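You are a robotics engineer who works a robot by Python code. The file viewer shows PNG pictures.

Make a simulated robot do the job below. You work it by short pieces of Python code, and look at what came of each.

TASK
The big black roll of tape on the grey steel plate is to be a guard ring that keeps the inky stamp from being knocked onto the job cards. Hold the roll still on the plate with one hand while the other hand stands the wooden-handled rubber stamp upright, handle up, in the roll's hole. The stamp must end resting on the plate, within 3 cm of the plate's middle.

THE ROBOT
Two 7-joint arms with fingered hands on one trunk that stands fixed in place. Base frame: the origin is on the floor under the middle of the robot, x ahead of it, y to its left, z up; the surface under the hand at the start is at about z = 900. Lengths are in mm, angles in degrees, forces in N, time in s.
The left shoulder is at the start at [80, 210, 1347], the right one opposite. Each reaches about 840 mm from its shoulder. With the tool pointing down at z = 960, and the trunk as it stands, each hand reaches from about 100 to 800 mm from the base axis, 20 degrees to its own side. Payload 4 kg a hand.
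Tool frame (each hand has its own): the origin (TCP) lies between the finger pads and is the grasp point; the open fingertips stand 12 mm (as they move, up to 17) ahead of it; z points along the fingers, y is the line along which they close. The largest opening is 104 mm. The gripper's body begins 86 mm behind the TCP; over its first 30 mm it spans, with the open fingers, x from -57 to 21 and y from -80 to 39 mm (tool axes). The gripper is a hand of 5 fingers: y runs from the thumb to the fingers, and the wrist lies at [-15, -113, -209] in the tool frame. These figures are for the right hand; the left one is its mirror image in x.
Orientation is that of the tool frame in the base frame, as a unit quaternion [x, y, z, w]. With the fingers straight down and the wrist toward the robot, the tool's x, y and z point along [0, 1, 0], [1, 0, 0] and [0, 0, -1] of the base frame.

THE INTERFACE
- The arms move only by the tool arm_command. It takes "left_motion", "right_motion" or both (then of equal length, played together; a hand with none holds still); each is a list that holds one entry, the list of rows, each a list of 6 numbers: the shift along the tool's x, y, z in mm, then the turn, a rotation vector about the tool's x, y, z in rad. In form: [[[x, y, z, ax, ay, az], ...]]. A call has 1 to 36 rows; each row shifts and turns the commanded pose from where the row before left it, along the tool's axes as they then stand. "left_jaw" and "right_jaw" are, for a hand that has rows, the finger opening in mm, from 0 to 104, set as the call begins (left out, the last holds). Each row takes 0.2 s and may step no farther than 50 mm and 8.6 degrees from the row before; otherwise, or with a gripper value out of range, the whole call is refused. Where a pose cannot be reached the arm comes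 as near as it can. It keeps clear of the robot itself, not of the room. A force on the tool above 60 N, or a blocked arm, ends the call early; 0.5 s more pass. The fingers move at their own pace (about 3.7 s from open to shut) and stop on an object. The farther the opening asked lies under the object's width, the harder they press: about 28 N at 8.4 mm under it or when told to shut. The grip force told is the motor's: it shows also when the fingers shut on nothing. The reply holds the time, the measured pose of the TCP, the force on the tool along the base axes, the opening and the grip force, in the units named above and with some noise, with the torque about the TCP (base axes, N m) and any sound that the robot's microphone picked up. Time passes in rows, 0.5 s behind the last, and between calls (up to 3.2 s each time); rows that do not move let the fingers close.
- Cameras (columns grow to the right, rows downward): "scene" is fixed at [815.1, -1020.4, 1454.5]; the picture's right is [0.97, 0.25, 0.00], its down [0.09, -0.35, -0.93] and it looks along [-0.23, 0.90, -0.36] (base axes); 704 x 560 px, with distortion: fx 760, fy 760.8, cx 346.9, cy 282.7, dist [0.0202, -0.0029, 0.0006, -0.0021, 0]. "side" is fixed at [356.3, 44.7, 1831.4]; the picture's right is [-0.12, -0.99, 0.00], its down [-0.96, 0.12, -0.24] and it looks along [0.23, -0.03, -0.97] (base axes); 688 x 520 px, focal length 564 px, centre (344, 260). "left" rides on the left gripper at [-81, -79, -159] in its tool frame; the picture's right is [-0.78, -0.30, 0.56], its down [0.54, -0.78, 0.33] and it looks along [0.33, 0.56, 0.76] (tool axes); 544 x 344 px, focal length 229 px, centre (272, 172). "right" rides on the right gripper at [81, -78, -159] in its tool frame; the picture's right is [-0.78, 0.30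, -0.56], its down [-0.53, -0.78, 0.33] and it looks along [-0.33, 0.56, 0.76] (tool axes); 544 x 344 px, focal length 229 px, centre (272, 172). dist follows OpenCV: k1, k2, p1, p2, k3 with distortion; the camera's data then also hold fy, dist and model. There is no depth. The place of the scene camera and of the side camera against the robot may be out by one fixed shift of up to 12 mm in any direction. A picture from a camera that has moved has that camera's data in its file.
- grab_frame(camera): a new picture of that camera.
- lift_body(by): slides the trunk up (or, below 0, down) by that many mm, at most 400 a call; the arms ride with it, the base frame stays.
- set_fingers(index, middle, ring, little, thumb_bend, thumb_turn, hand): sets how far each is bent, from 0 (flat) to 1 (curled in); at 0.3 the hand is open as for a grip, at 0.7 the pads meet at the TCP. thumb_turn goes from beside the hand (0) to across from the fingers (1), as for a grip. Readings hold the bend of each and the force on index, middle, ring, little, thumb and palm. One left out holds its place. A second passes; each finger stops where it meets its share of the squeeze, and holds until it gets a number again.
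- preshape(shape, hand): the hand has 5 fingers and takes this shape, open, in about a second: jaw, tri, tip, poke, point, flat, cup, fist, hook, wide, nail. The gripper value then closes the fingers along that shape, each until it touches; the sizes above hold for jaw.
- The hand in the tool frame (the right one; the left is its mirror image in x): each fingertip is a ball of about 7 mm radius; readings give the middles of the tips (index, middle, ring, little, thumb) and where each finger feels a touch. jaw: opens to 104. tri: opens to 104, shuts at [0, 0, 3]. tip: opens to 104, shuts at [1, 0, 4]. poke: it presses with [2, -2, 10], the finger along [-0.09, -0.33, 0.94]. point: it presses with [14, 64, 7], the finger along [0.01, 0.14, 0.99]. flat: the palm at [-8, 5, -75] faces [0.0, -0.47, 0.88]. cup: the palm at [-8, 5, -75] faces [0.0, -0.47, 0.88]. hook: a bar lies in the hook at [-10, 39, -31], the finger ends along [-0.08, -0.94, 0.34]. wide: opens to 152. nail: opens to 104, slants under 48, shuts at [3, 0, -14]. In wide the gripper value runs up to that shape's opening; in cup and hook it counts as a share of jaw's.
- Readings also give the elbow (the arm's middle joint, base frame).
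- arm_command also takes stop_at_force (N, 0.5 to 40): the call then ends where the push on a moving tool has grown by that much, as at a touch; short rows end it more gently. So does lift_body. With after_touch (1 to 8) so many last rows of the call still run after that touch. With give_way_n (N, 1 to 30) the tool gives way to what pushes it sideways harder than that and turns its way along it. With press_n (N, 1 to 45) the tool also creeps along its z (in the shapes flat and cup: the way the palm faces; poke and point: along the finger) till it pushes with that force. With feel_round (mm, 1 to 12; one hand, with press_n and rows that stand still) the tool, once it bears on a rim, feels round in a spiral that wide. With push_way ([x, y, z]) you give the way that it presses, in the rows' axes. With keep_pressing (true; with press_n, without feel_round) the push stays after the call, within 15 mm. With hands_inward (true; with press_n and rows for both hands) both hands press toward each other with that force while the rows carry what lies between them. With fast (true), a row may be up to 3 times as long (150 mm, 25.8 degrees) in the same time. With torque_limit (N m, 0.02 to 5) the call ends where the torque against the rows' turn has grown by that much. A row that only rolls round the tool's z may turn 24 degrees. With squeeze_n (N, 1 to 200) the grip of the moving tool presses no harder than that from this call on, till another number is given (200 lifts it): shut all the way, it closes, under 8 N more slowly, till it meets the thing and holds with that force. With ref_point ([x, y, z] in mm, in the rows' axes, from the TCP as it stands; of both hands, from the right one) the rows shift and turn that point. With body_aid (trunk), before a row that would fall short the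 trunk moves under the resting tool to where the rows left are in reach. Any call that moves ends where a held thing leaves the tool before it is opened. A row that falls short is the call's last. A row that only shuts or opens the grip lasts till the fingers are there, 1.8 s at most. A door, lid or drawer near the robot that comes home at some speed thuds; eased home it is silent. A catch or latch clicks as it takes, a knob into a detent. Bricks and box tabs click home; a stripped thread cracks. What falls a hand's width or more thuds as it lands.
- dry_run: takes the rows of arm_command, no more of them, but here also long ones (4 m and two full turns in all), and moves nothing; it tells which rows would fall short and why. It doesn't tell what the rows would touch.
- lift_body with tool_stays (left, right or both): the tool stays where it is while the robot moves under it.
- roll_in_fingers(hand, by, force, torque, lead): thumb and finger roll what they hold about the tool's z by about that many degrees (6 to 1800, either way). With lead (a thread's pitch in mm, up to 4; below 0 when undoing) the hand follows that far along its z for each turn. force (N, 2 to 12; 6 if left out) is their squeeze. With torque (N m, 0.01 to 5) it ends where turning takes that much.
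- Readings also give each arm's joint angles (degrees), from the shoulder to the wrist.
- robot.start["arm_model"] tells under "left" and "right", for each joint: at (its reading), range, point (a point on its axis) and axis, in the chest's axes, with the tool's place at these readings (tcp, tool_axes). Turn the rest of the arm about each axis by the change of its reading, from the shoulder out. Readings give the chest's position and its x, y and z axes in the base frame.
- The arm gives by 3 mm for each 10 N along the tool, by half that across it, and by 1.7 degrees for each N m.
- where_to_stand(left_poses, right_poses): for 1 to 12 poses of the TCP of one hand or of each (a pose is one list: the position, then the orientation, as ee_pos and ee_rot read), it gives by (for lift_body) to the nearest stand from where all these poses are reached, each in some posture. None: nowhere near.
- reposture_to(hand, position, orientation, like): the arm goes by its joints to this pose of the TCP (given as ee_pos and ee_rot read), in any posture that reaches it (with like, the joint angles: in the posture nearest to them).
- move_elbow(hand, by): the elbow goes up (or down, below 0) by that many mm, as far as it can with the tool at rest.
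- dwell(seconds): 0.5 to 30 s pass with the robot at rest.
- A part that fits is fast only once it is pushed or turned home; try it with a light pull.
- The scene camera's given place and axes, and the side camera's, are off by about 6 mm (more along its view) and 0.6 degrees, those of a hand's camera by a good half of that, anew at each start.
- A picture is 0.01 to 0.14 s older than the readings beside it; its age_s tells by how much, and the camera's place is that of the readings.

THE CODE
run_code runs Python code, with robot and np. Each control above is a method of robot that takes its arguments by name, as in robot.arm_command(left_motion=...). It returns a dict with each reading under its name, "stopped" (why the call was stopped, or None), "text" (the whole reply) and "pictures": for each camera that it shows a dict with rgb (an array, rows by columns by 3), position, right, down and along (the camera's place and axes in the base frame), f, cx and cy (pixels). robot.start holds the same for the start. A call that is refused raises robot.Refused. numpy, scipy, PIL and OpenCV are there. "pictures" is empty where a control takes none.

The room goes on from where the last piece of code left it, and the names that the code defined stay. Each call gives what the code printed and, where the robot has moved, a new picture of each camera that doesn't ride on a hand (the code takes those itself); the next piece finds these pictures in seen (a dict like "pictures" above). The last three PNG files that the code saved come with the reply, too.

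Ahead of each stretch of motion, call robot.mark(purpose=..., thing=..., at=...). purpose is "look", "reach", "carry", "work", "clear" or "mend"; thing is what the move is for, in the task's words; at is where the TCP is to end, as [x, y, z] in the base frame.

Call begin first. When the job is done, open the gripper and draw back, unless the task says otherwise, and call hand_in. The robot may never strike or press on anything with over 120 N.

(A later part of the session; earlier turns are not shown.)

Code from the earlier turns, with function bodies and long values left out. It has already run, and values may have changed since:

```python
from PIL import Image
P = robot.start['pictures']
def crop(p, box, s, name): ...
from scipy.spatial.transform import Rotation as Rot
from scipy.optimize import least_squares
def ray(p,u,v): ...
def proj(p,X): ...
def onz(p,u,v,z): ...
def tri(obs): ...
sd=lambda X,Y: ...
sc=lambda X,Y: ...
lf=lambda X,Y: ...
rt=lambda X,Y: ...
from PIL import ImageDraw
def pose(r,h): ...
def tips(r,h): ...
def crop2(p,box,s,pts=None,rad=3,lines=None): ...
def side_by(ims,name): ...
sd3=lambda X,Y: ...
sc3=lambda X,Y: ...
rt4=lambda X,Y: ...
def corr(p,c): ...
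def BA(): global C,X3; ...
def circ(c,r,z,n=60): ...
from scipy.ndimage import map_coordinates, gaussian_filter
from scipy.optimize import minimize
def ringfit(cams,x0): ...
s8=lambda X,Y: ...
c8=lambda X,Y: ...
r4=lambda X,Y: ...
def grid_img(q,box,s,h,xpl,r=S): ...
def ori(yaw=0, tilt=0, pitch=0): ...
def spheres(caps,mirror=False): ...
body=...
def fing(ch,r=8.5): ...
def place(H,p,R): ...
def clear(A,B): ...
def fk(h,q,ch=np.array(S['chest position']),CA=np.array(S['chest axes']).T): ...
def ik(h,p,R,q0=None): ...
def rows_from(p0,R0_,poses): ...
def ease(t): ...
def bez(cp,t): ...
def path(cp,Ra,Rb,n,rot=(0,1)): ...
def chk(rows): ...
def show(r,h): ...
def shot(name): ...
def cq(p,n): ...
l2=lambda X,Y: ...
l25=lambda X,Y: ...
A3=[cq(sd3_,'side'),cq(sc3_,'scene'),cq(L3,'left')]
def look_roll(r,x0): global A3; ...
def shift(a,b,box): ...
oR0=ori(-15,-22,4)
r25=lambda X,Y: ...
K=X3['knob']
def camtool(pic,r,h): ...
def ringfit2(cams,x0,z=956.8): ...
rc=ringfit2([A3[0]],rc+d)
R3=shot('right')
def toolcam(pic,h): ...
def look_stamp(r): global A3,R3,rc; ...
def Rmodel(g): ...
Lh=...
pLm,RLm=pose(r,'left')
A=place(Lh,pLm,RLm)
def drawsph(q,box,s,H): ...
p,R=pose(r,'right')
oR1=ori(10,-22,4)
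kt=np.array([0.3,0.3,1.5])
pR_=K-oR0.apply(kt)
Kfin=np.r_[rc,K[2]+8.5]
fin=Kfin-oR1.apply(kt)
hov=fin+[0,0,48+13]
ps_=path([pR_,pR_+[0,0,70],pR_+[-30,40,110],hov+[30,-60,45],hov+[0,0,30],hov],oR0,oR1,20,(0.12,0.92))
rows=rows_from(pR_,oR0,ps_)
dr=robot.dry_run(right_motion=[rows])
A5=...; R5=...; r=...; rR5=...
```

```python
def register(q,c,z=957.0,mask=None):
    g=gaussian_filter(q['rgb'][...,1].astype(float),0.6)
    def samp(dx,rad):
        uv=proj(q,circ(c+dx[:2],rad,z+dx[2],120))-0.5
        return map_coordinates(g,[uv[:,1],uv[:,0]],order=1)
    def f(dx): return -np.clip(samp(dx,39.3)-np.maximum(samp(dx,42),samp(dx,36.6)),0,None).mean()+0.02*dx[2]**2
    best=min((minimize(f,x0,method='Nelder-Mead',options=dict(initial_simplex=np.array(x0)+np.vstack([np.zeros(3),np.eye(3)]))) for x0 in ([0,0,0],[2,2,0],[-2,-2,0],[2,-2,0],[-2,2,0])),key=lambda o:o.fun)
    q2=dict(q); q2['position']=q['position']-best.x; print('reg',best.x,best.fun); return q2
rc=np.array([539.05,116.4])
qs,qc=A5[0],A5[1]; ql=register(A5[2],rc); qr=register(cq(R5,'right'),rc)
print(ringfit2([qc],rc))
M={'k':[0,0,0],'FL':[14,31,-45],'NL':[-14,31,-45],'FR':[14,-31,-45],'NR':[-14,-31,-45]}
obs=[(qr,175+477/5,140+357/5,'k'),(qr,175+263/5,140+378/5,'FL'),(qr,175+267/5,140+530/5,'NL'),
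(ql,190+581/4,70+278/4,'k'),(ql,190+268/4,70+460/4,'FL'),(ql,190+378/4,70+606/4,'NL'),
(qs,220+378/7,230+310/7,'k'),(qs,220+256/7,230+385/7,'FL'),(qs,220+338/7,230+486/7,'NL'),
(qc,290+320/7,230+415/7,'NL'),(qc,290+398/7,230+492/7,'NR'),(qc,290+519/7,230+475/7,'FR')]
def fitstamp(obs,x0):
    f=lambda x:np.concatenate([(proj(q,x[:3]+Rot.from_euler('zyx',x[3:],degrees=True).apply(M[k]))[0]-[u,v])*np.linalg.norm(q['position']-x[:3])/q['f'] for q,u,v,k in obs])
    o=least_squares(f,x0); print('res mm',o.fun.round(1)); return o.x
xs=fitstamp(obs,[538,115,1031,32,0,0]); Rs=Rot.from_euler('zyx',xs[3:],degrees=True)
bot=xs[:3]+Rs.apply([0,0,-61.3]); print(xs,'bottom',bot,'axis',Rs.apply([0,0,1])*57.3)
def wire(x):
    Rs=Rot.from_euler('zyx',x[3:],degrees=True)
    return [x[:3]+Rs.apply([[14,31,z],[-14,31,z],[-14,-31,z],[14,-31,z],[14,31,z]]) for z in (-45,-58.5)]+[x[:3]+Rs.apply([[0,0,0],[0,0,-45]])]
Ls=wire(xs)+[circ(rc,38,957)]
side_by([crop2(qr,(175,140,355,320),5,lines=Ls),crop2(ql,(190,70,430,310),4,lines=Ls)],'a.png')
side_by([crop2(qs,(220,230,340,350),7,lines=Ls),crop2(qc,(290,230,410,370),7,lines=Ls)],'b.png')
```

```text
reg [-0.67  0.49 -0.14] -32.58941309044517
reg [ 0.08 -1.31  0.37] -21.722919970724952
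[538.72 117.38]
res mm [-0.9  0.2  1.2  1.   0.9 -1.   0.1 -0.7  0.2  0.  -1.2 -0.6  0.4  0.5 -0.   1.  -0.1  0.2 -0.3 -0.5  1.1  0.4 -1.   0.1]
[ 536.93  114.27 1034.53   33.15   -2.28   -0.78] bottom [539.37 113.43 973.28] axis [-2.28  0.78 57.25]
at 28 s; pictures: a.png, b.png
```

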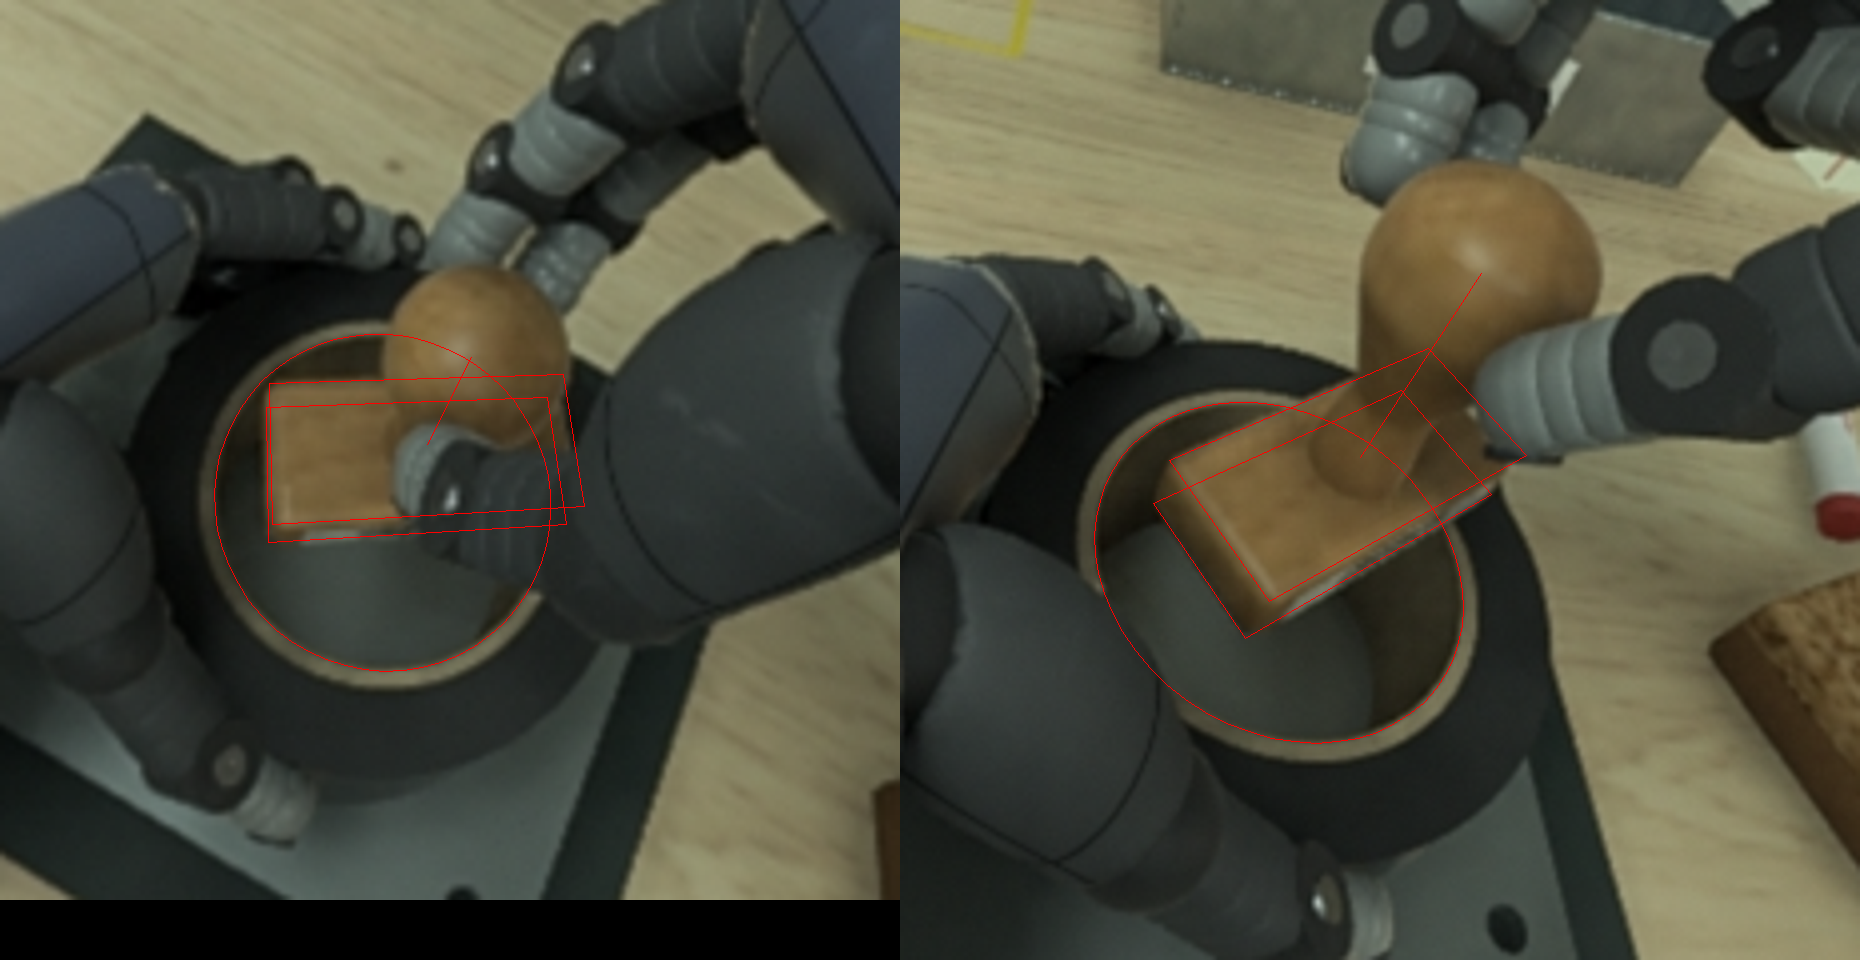

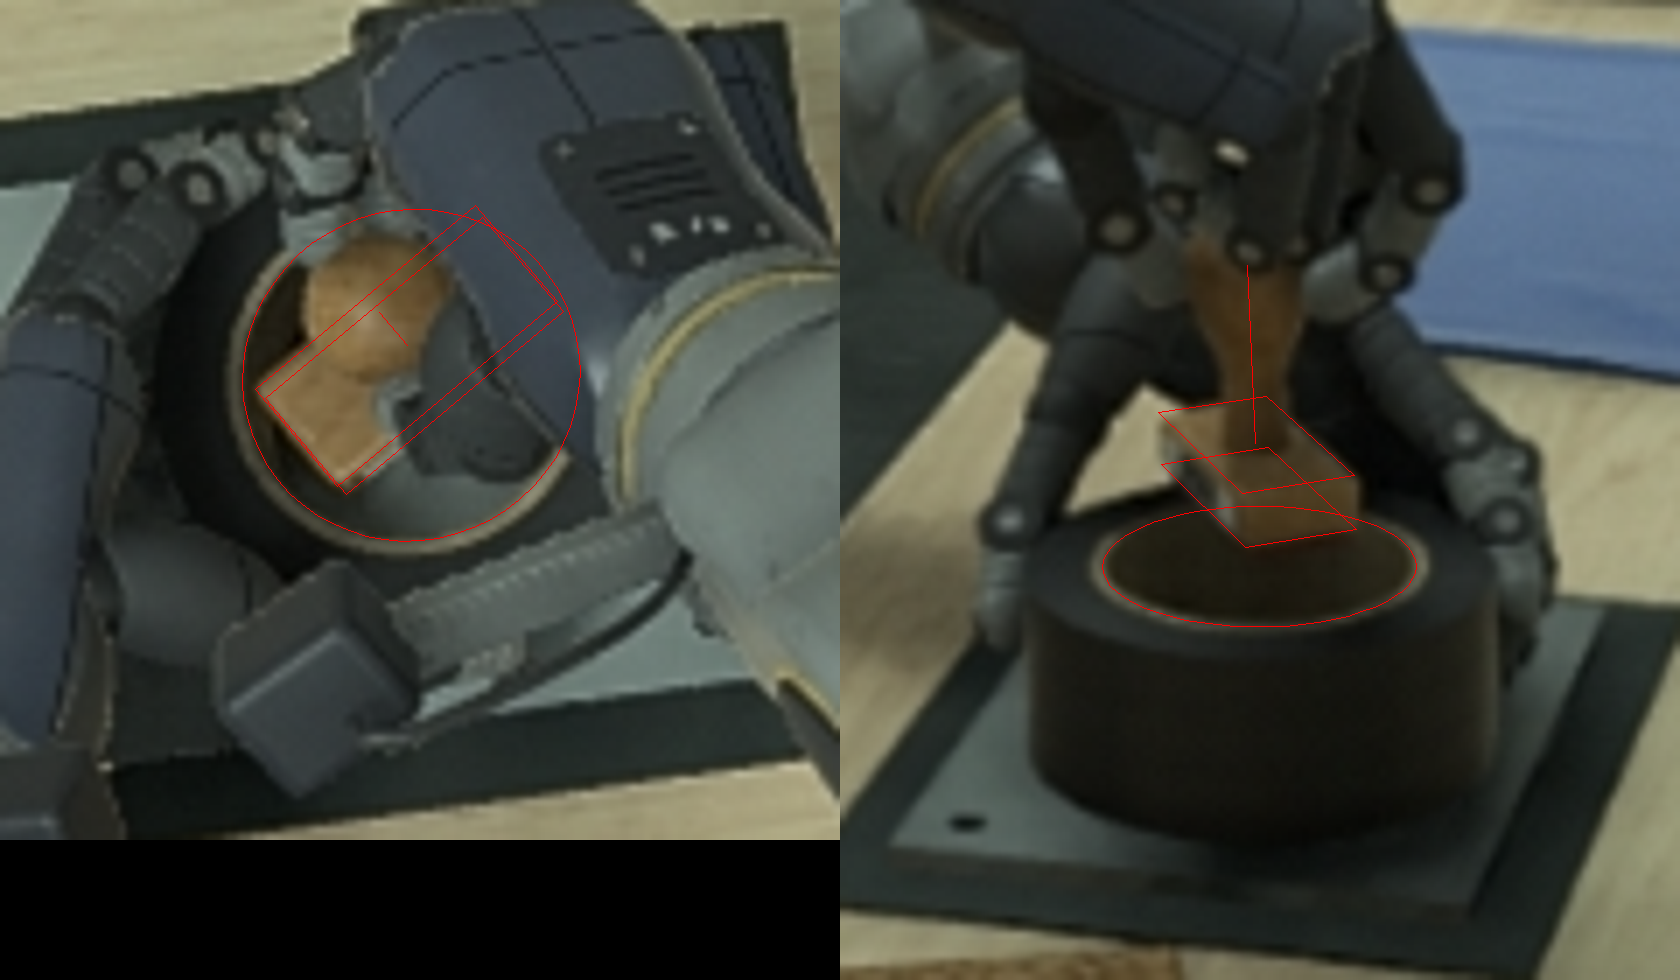

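```python
p,R=pose(rR5,'right')
pt=xs[:3]-R.apply(kt)
ax=Rs.apply([0,0,1]); dR=Rot.from_rotvec(np.cross(ax,[0,0,1])*0.9)
def at(f,dz):
    D=Rot.from_rotvec(dR.as_rotvec()*f)
    b=bot+np.r_[(rc-bot[:2])*f,-dz]
    return b+D.apply(pt-bot), D*R
seq=[at(0.4,2),at(0.8,6),at(1,11)]+[at(1,z) for z in list(range(16,57,5))+[59,61,62.2,63.2,64.2,65.2,66.2,67.2,68.2]]
print(clear(place(Lh,*pose(rR5,'left')),place(Rmodel(40),*at(1,65)))[0])
robot.mark(purpose='carry',thing='wooden-handled rubber stamp',at=[float(a) for a in at(1,64)[0]])
rows=rows_from(pt,R,seq); print(chk(rows))
dr=robot.dry_run(right_motion=[rows]); print(dr['text'])
if dr['text'].startswith('every row'):
    r=robot.arm_command(right_motion=[rows],stop_at_force=2.5); show(r,'both')
    rc0=rc.copy(); look_stamp(r); rc=rc0; rR6=r; R6=R3; A6=A3
    side_by([crop2(R3,(155,110,385,340),4),crop2(A3[2],(190,90,430,330),4)],'a.png')
    side_by([crop2(A3[0],(190,230,340,380),6),crop2(A3[1],(290,230,410,370),7)],'b.png')
```

```text
14.73751706776013
(21, np.float64(5.0), np.float64(0.9))
every row is in reach
right fingertips at the last pose, as now bent (base frame): [[558.0, 126.0, 967.0], [561.0, 112.0, 961.0], [542.0, 66.0, 1017.0], [543.0, 53.0, 1017.0], [520.0, 113.0, 963.0]]
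stopped: stopped in row 18 (right hand): the force on the tool changed by as much as was asked; the commanded pose now lies on the row's line, as far along as the tool got
time_s: 31.9
left_ee_pos: [536.0, 122.2, 943.1]
left_ee_rot: [0.549, 0.713, -0.266, 0.347]
left_force: [0.1, -0.6, 0.0]
left_moment: [0.01, -0.07, 0.0]
left_finger_gap: 113.0
left_finger_force: 8.3
left_shape: wide
left_bend: [0.27, 0.28, 0.31, 0.3, 0.38, 0.97]
left_finger forces: [6.1, 3.1, 1.3, 0.0, 10.9, 0.0]
left_fingertips: [[-5.4, 65.0, -1.5], [10.9, 63.3, 1.8], [26.5, 59.3, 0.9], [43.2, 58.1, -19.7], [0.2, -60.3, -0.3]]
left_touch: [[-8.0, 57.6, -14.4], [11.2, 56.6, 2.4], [25.9, 54.1, 2.1], -, [-0.8, -53.9, -8.3]]
left_joint angles: [5.4, 4.5, 4.3, 84.3, 49.8, -48.1, 2.8]
left_elbow: [84.8, 213.7, 1041.9]
right_ee_pos: [541.0, 114.5, 972.6]
right_ee_rot: [0.635, 0.746, 0.144, -0.142]
right_force: [-0.8, -0.5, 0.6]
right_moment: [-0.01, 0.0, 0.0]
right_finger_gap: 26.4
right_finger_force: 9.2
right_shape: tri
right_bend: [0.61, 0.61, 1.0, 1.0, 0.6, 1.0]
right_finger forces: [3.2, 4.8, 0.0, 0.0, 7.4, 0.0]
right_fingertips: [[8.9, 18.8, 3.4], [-7.7, 19.8, 3.7], [-24.8, -4.3, -65.6], [-36.7, -5.2, -70.2], [0.4, -20.1, 2.5]]
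right_touch: [[7.0, 13.8, 4.1], [-5.7, 14.7, 2.8], -, -, [-0.8, -14.3, 4.5]]
right_joint angles: [-39.7, 28.6, 13.7, 74.3, 1.0, -58.1, 23.5]
right_elbow: [175.0, -125.2, 1072.3]
right joints allow a turn about the tool's z of: [100.0, -110.0]
trunk travel left (down, up): [-722.0, 118.0]
chest position: [2.8, 1.2, 1346.6]
chest axes: [[1.0, 0.0, -0.0022], [0.0, 1.0, -0.0006], [0.0022, 0.0006, 1.0]]
stopped in row 18 (right hand): the force on the tool changed by as much as was asked; the commanded pose now lies on the row's line, as far along as the tool got
roll [538.94 117.04]
at 32 s; pictures: scene, side, a.png, b.png
```

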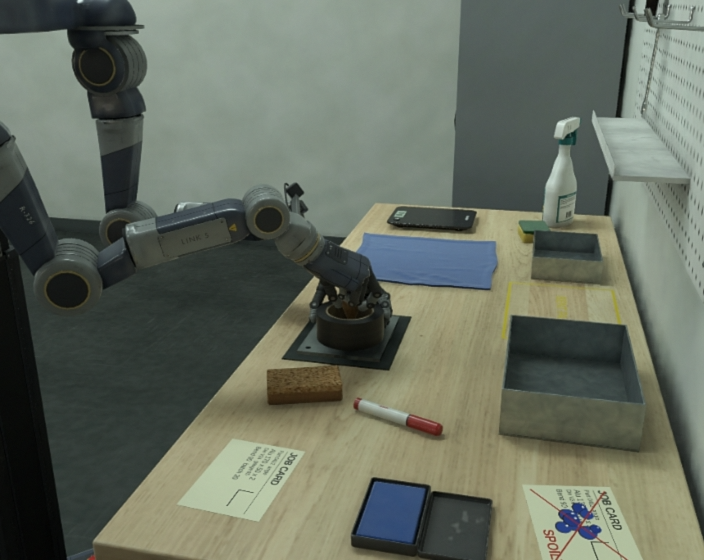

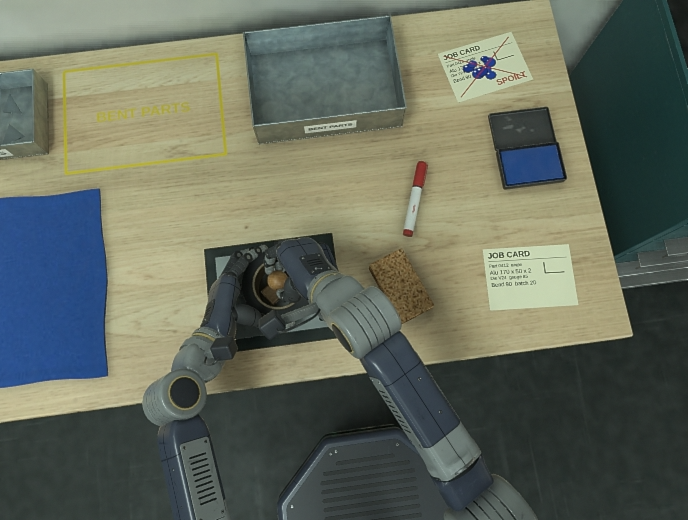

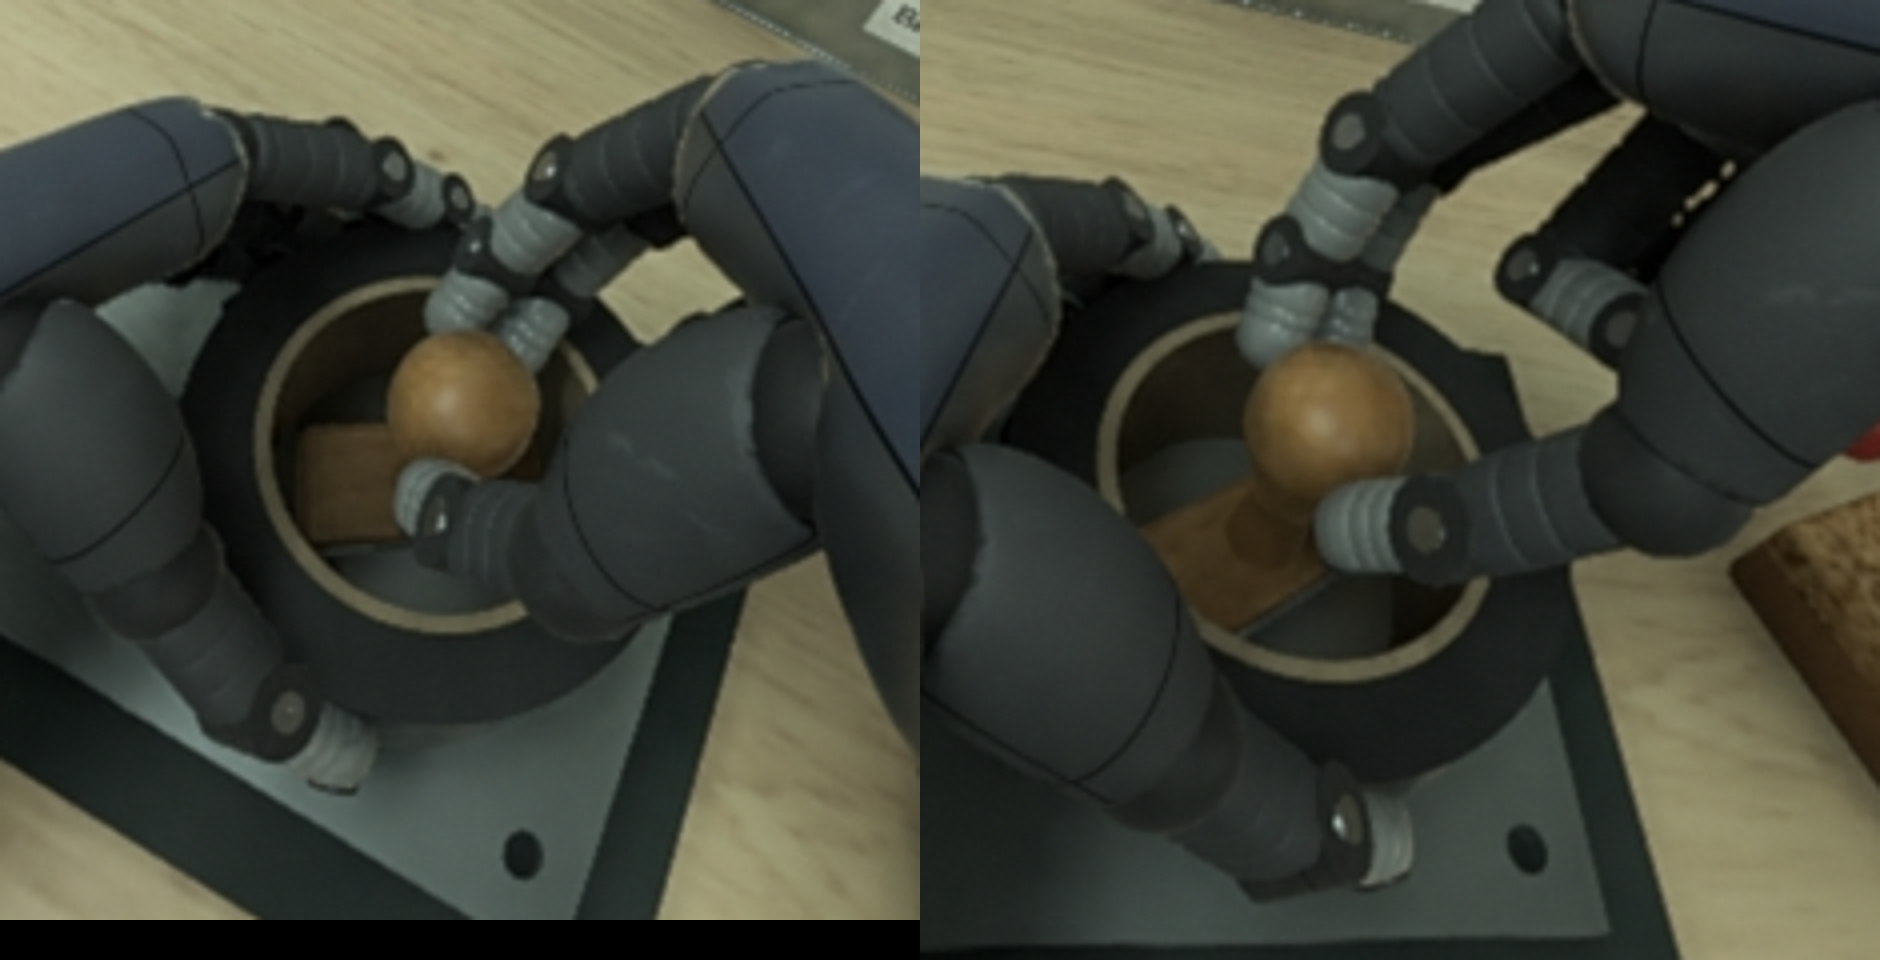

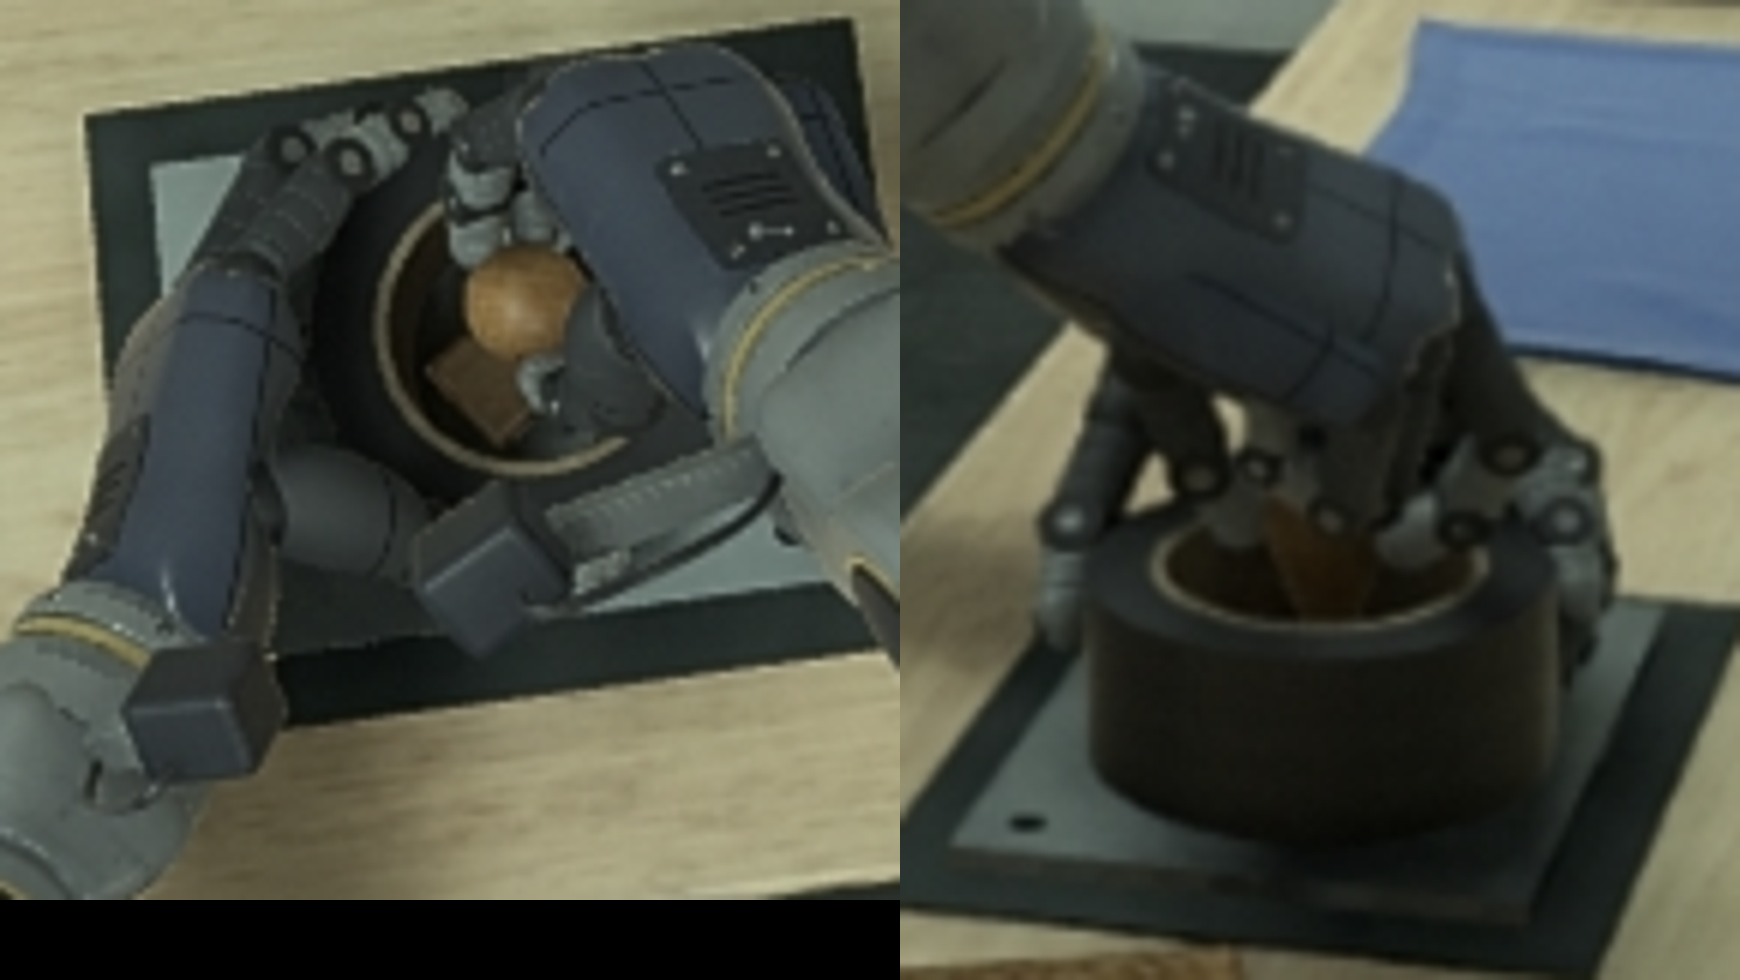

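```python
p,R=pose(rR6,'right')
end=np.array([500,-40,1100.])
robot.mark(purpose='clear',thing='wooden-handled rubber stamp',at=[float(a) for a in end])
rows=[[0]*6]*3+rows_from(p,R,path([p,p+[0,-8,60],p+[-5,-35,110],end],R,R,12)); print(chk(rows))
r=robot.arm_command(right_motion=[rows],right_jaw=42); show(r,'both')
look_stamp(r); rR7=r; A7=A3
side_by([crop2(R3,(0,0,300,240),3),crop2(A3[2],(190,90,430,330),4)],'a.png')
side_by([crop2(A3[0],(190,230,350,380),6),crop2(A3[1],(290,250,410,375),7)],'b.png')
```

```text
(15, np.float64(27.7), np.float64(0.0))
stopped: None
time_s: 36.2
left_ee_pos: [536.0, 121.9, 943.1]
left_ee_rot: [0.548, 0.713, -0.266, 0.347]
left_force: [0.2, 0.6, 0.0]
left_moment: [0.01, -0.07, -0.02]
left_finger_gap: 113.1
left_finger_force: 7.5
left_shape: wide
left_bend: [0.28, 0.28, 0.31, 0.3, 0.38, 0.97]
left_finger forces: [6.7, 3.0, 1.2, 0.0, 11.3, 0.0]
left_fingertips: [[-5.4, 65.0, -1.5], [10.9, 63.3, 1.8], [27.9, 57.1, -0.2], [43.2, 58.1, -19.7], [0.2, -60.3, -0.3]]
left_touch: [[-7.8, 56.5, -15.7], [11.1, 57.1, 2.2], [26.2, 53.5, 2.5], -, [-1.0, -54.3, -8.6]]
left_joint angles: [5.4, 4.5, 4.3, 84.3, 49.9, -48.1, 2.8]
left_elbow: [84.8, 213.7, 1041.9]
right_ee_pos: [497.9, -40.3, 1100.3]
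right_ee_rot: [0.636, 0.745, 0.141, -0.144]
right_force: [0.7, -0.1, 0.5]
right_moment: [0.02, -0.01, -0.01]
right_finger_gap: 42.6
right_finger_force: 0.2
right_shape: tri
right_bend: [0.54, 0.54, 0.95, 0.96, 0.54, 1.0]
right_finger forces: [0.0, 0.1, 0.0, 0.0, 0.0, 0.0]
right_fingertips: [[8.8, 28.3, 2.9], [-8.6, 28.2, 4.8], [-25.7, -7.0, -56.4], [-35.8, -7.9, -61.9], [0.1, -29.3, 2.7]]
right_joint angles: [-26.0, 26.2, 19.2, 107.5, 12.0, -92.7, 9.5]
right_elbow: [182.6, -154.1, 1067.0]
right joints allow a turn about the tool's z of: [190.0, -200.0]
trunk travel left (down, up): [-722.0, 118.0]
chest position: [2.8, 0.9, 1346.6]
chest axes: [[1.0, 0.0, -0.0022], [0.0, 1.0, -0.0003], [0.0022, 0.0003, 1.0]]
roll [539.11 116.67]
at 36 s; pictures: scene, side, a.png, b.png
```

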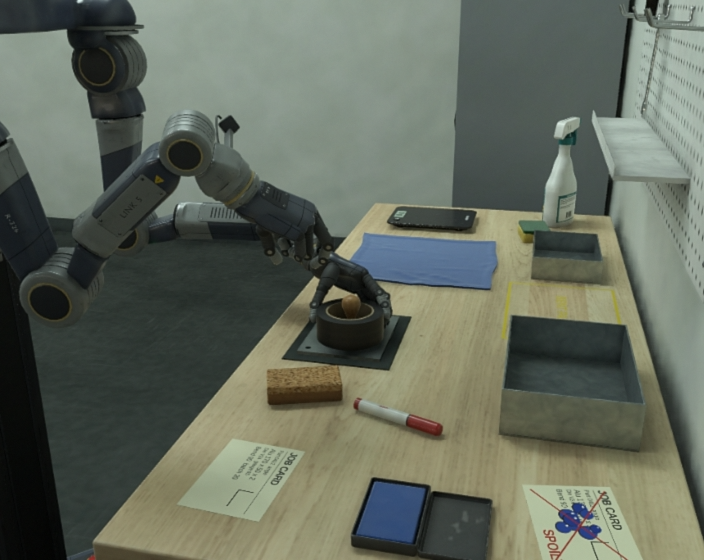

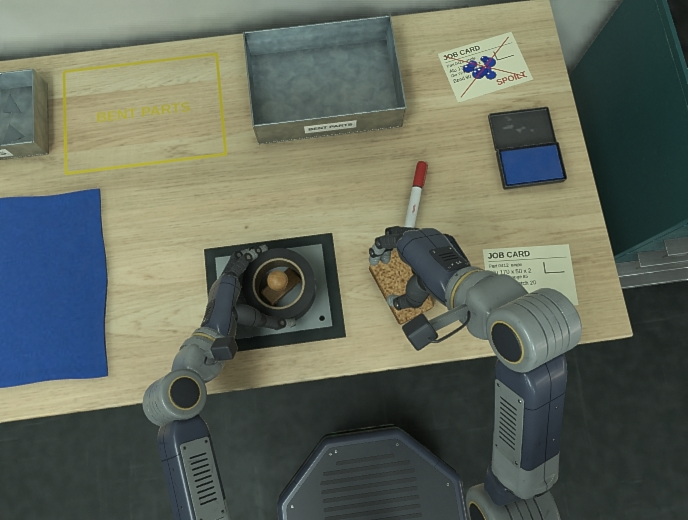

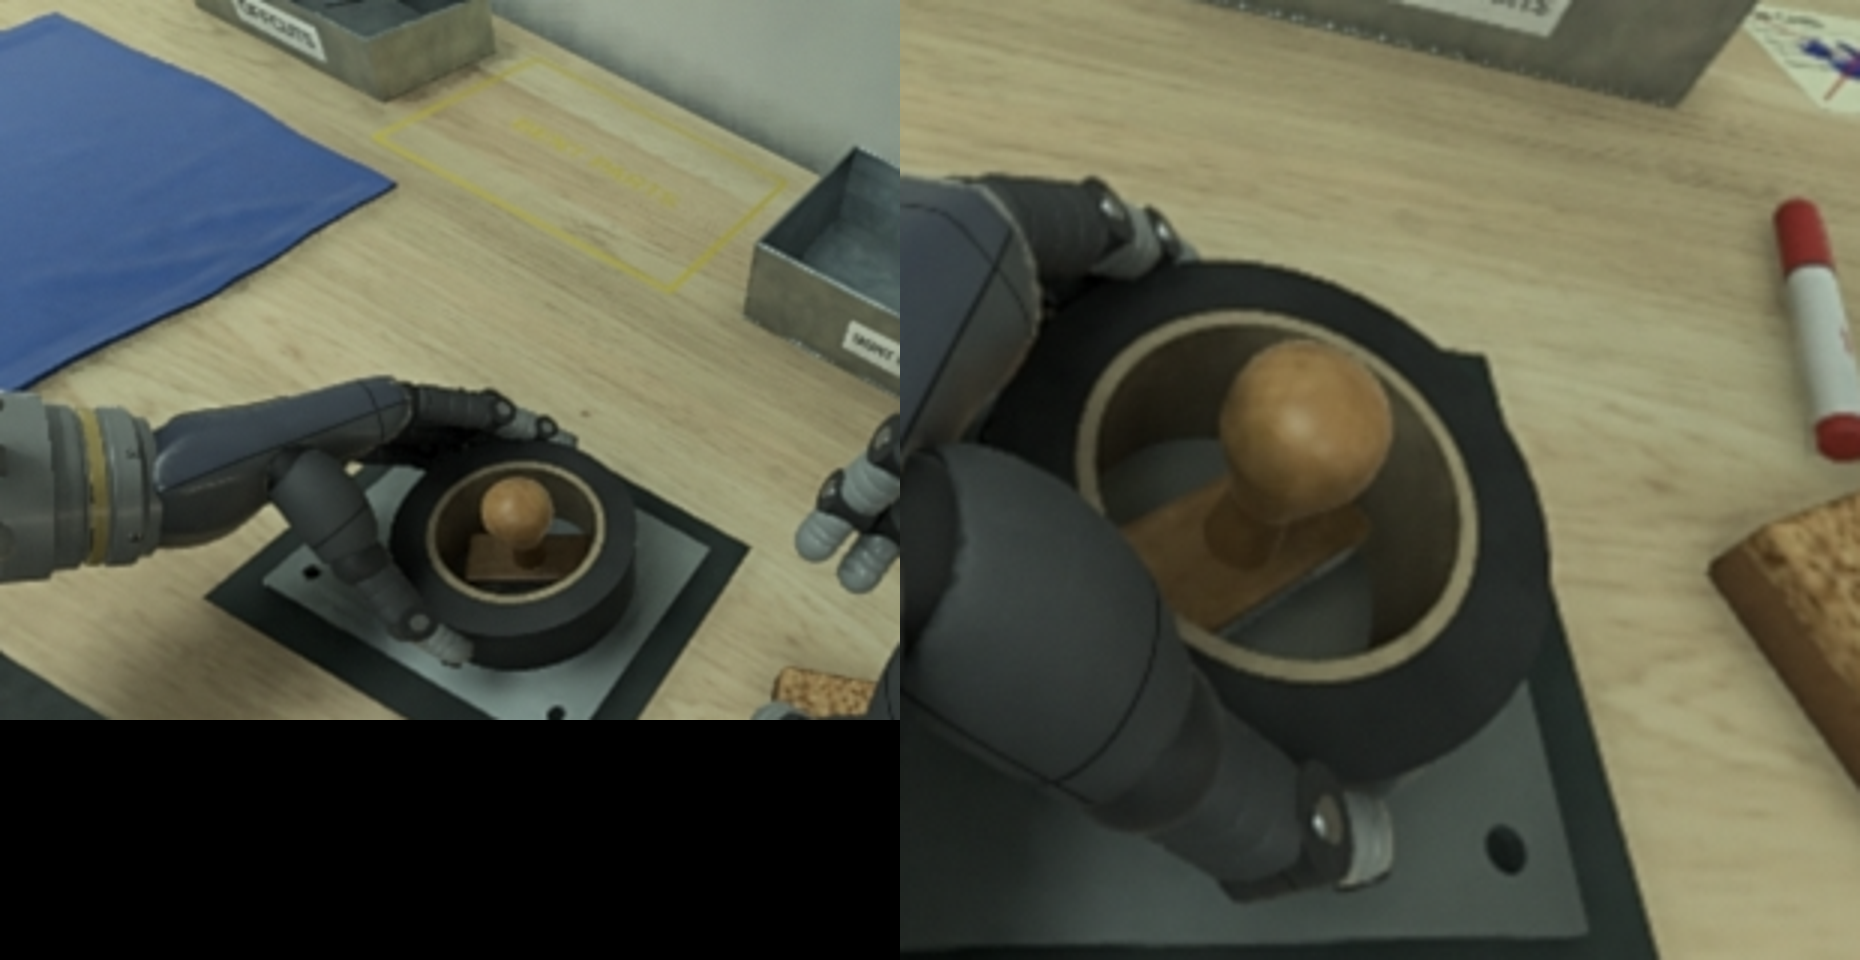

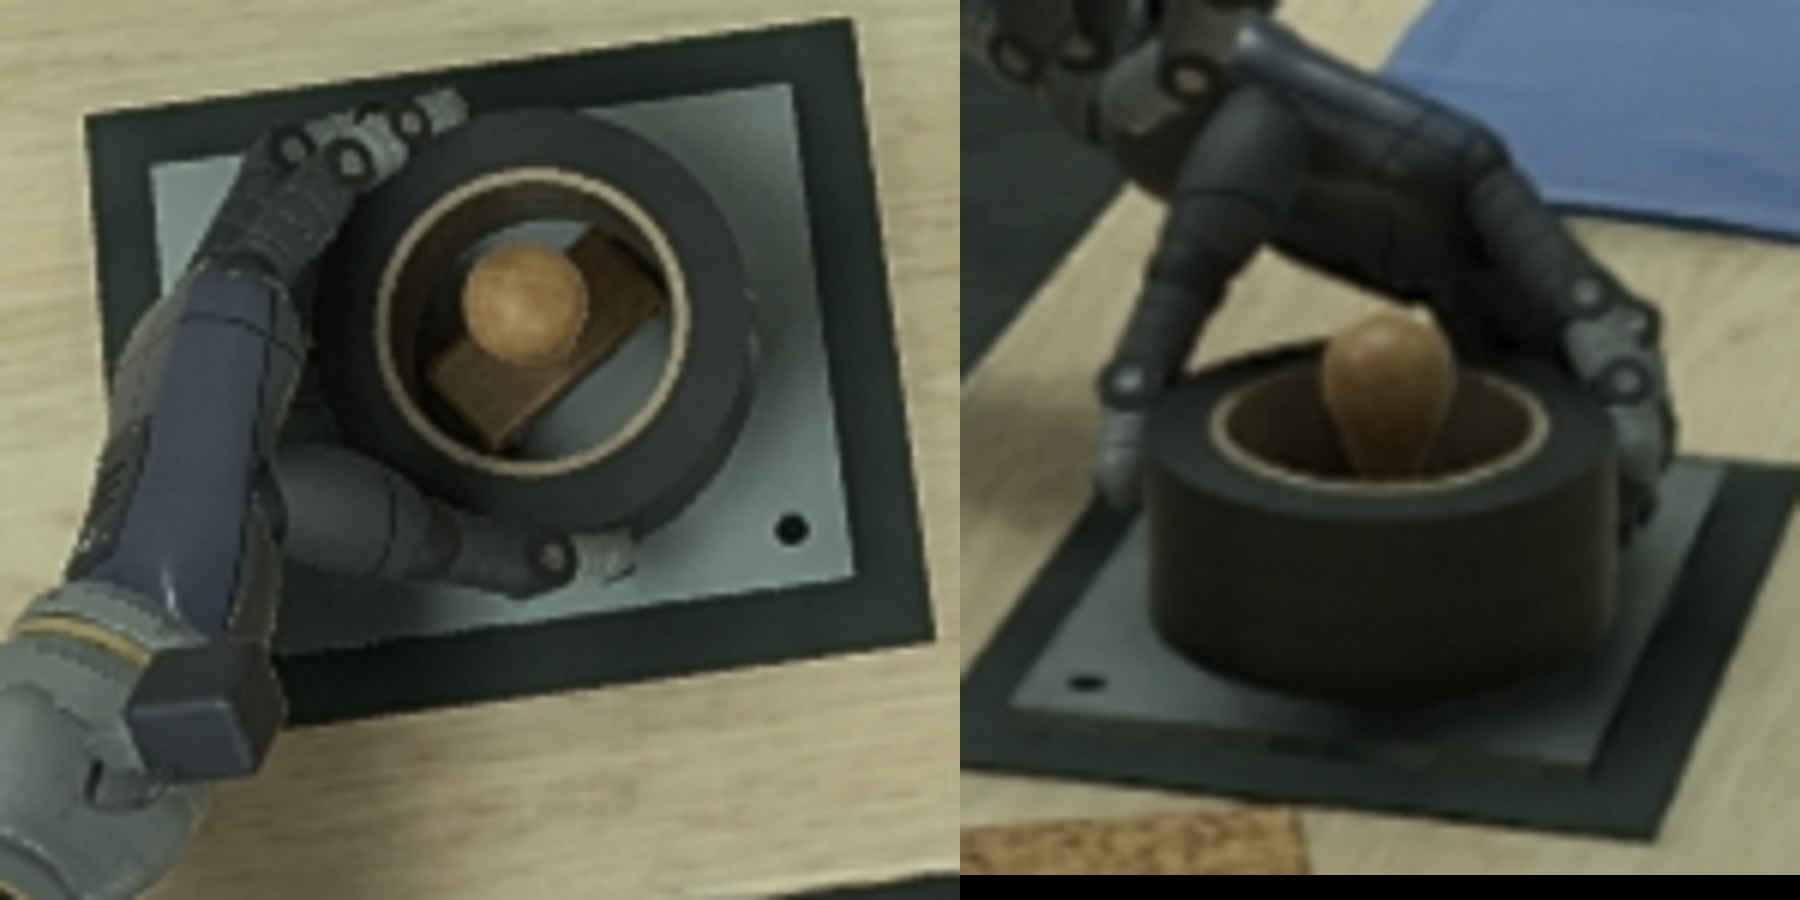

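```python
p,R=pose(rR7,'left')
end=p-R.apply([0,0,150])+[0,0,30]
robot.mark(purpose='clear',thing='big black roll of tape',at=[float(a) for a in end])
rows=[[0]*6]*3+rows_from(p,R,path([p,p-R.apply([0,0,90]),end],R,R,10)); print(chk(rows))
r=robot.arm_command(left_motion=[rows],left_jaw=138); show(r,'both')
look_stamp(r); A8=A3
side_by([crop2(A3[0],(190,220,360,370),6),crop2(A3[1],(275,270,420,380),6)],'b.png')
side_by([crop2(R3,(60,120,270,260),4),crop2(A3[2],(220,160,440,344),4)],'a.png')
D=np.abs(A3[0]['rgb'].astype(int)-P['side']['rgb'].astype(int)).max(2); Image.fromarray(np.clip(D*3,0,255).astype(np.uint8)).save('c.png')
```

```text
(13, np.float64(25.3), np.float64(0.0))
stopped: None
time_s: 40.4
left_ee_pos: [508.1, 235.6, 1064.6]
left_ee_rot: [0.547, 0.713, -0.267, 0.346]
left_force: [0.2, -0.2, 0.6]
left_moment: [-0.01, 0.04, 0.01]
left_finger_gap: 137.7
left_finger_force: 0.0
left_shape: wide
left_bend: [0.2, 0.2, 0.18, 0.09, 0.0, 1.0]
left_finger forces: [0.0, 0.0, 0.0, 0.0, 0.0, 0.0]
left_fingertips: [[-5.9, 75.9, -8.2], [10.8, 75.6, -7.5], [28.4, 75.3, -10.7], [44.4, 72.0, -31.5], [0.5, -77.2, -7.8]]
left_joint angles: [19.1, 13.2, 14.1, 99.7, 49.7, -81.6, 6.5]
left_elbow: [127.7, 220.4, 1049.4]
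right_ee_pos: [497.5, -40.6, 1100.8]
right_ee_rot: [0.636, 0.745, 0.141, -0.144]
right_force: [-0.4, 0.4, 0.1]
right_moment: [-0.04, 0.01, 0.0]
right_finger_gap: 42.6
right_finger_force: 0.0
right_shape: tri
right_bend: [0.54, 0.54, 0.95, 0.96, 0.54, 1.0]
right_finger forces: [0.0, 0.0, 0.1, 0.0, 0.0, 0.1]
right_fingertips: [[8.8, 28.3, 2.9], [-8.6, 28.2, 4.8], [-25.7, -7.0, -56.4], [-35.8, -7.9, -61.9], [0.1, -29.3, 2.7]]
right_joint angles: [-26.0, 26.2, 19.2, 107.6, 12.0, -92.9, 9.5]
right_elbow: [182.6, -154.1, 1067.0]
left joints allow a turn about the tool's z of: [170.0, -70.0]
trunk travel left (down, up): [-722.0, 118.0]
chest position: [2.8, 1.1, 1346.6]
chest axes: [[1.0, 0.0, -0.0021], [0.0, 1.0, -0.0005], [0.0021, 0.0005, 1.0]]
roll [538.75 116.78]
at 40 s; pictures: scene, side, b.png, a.png, c.png
```

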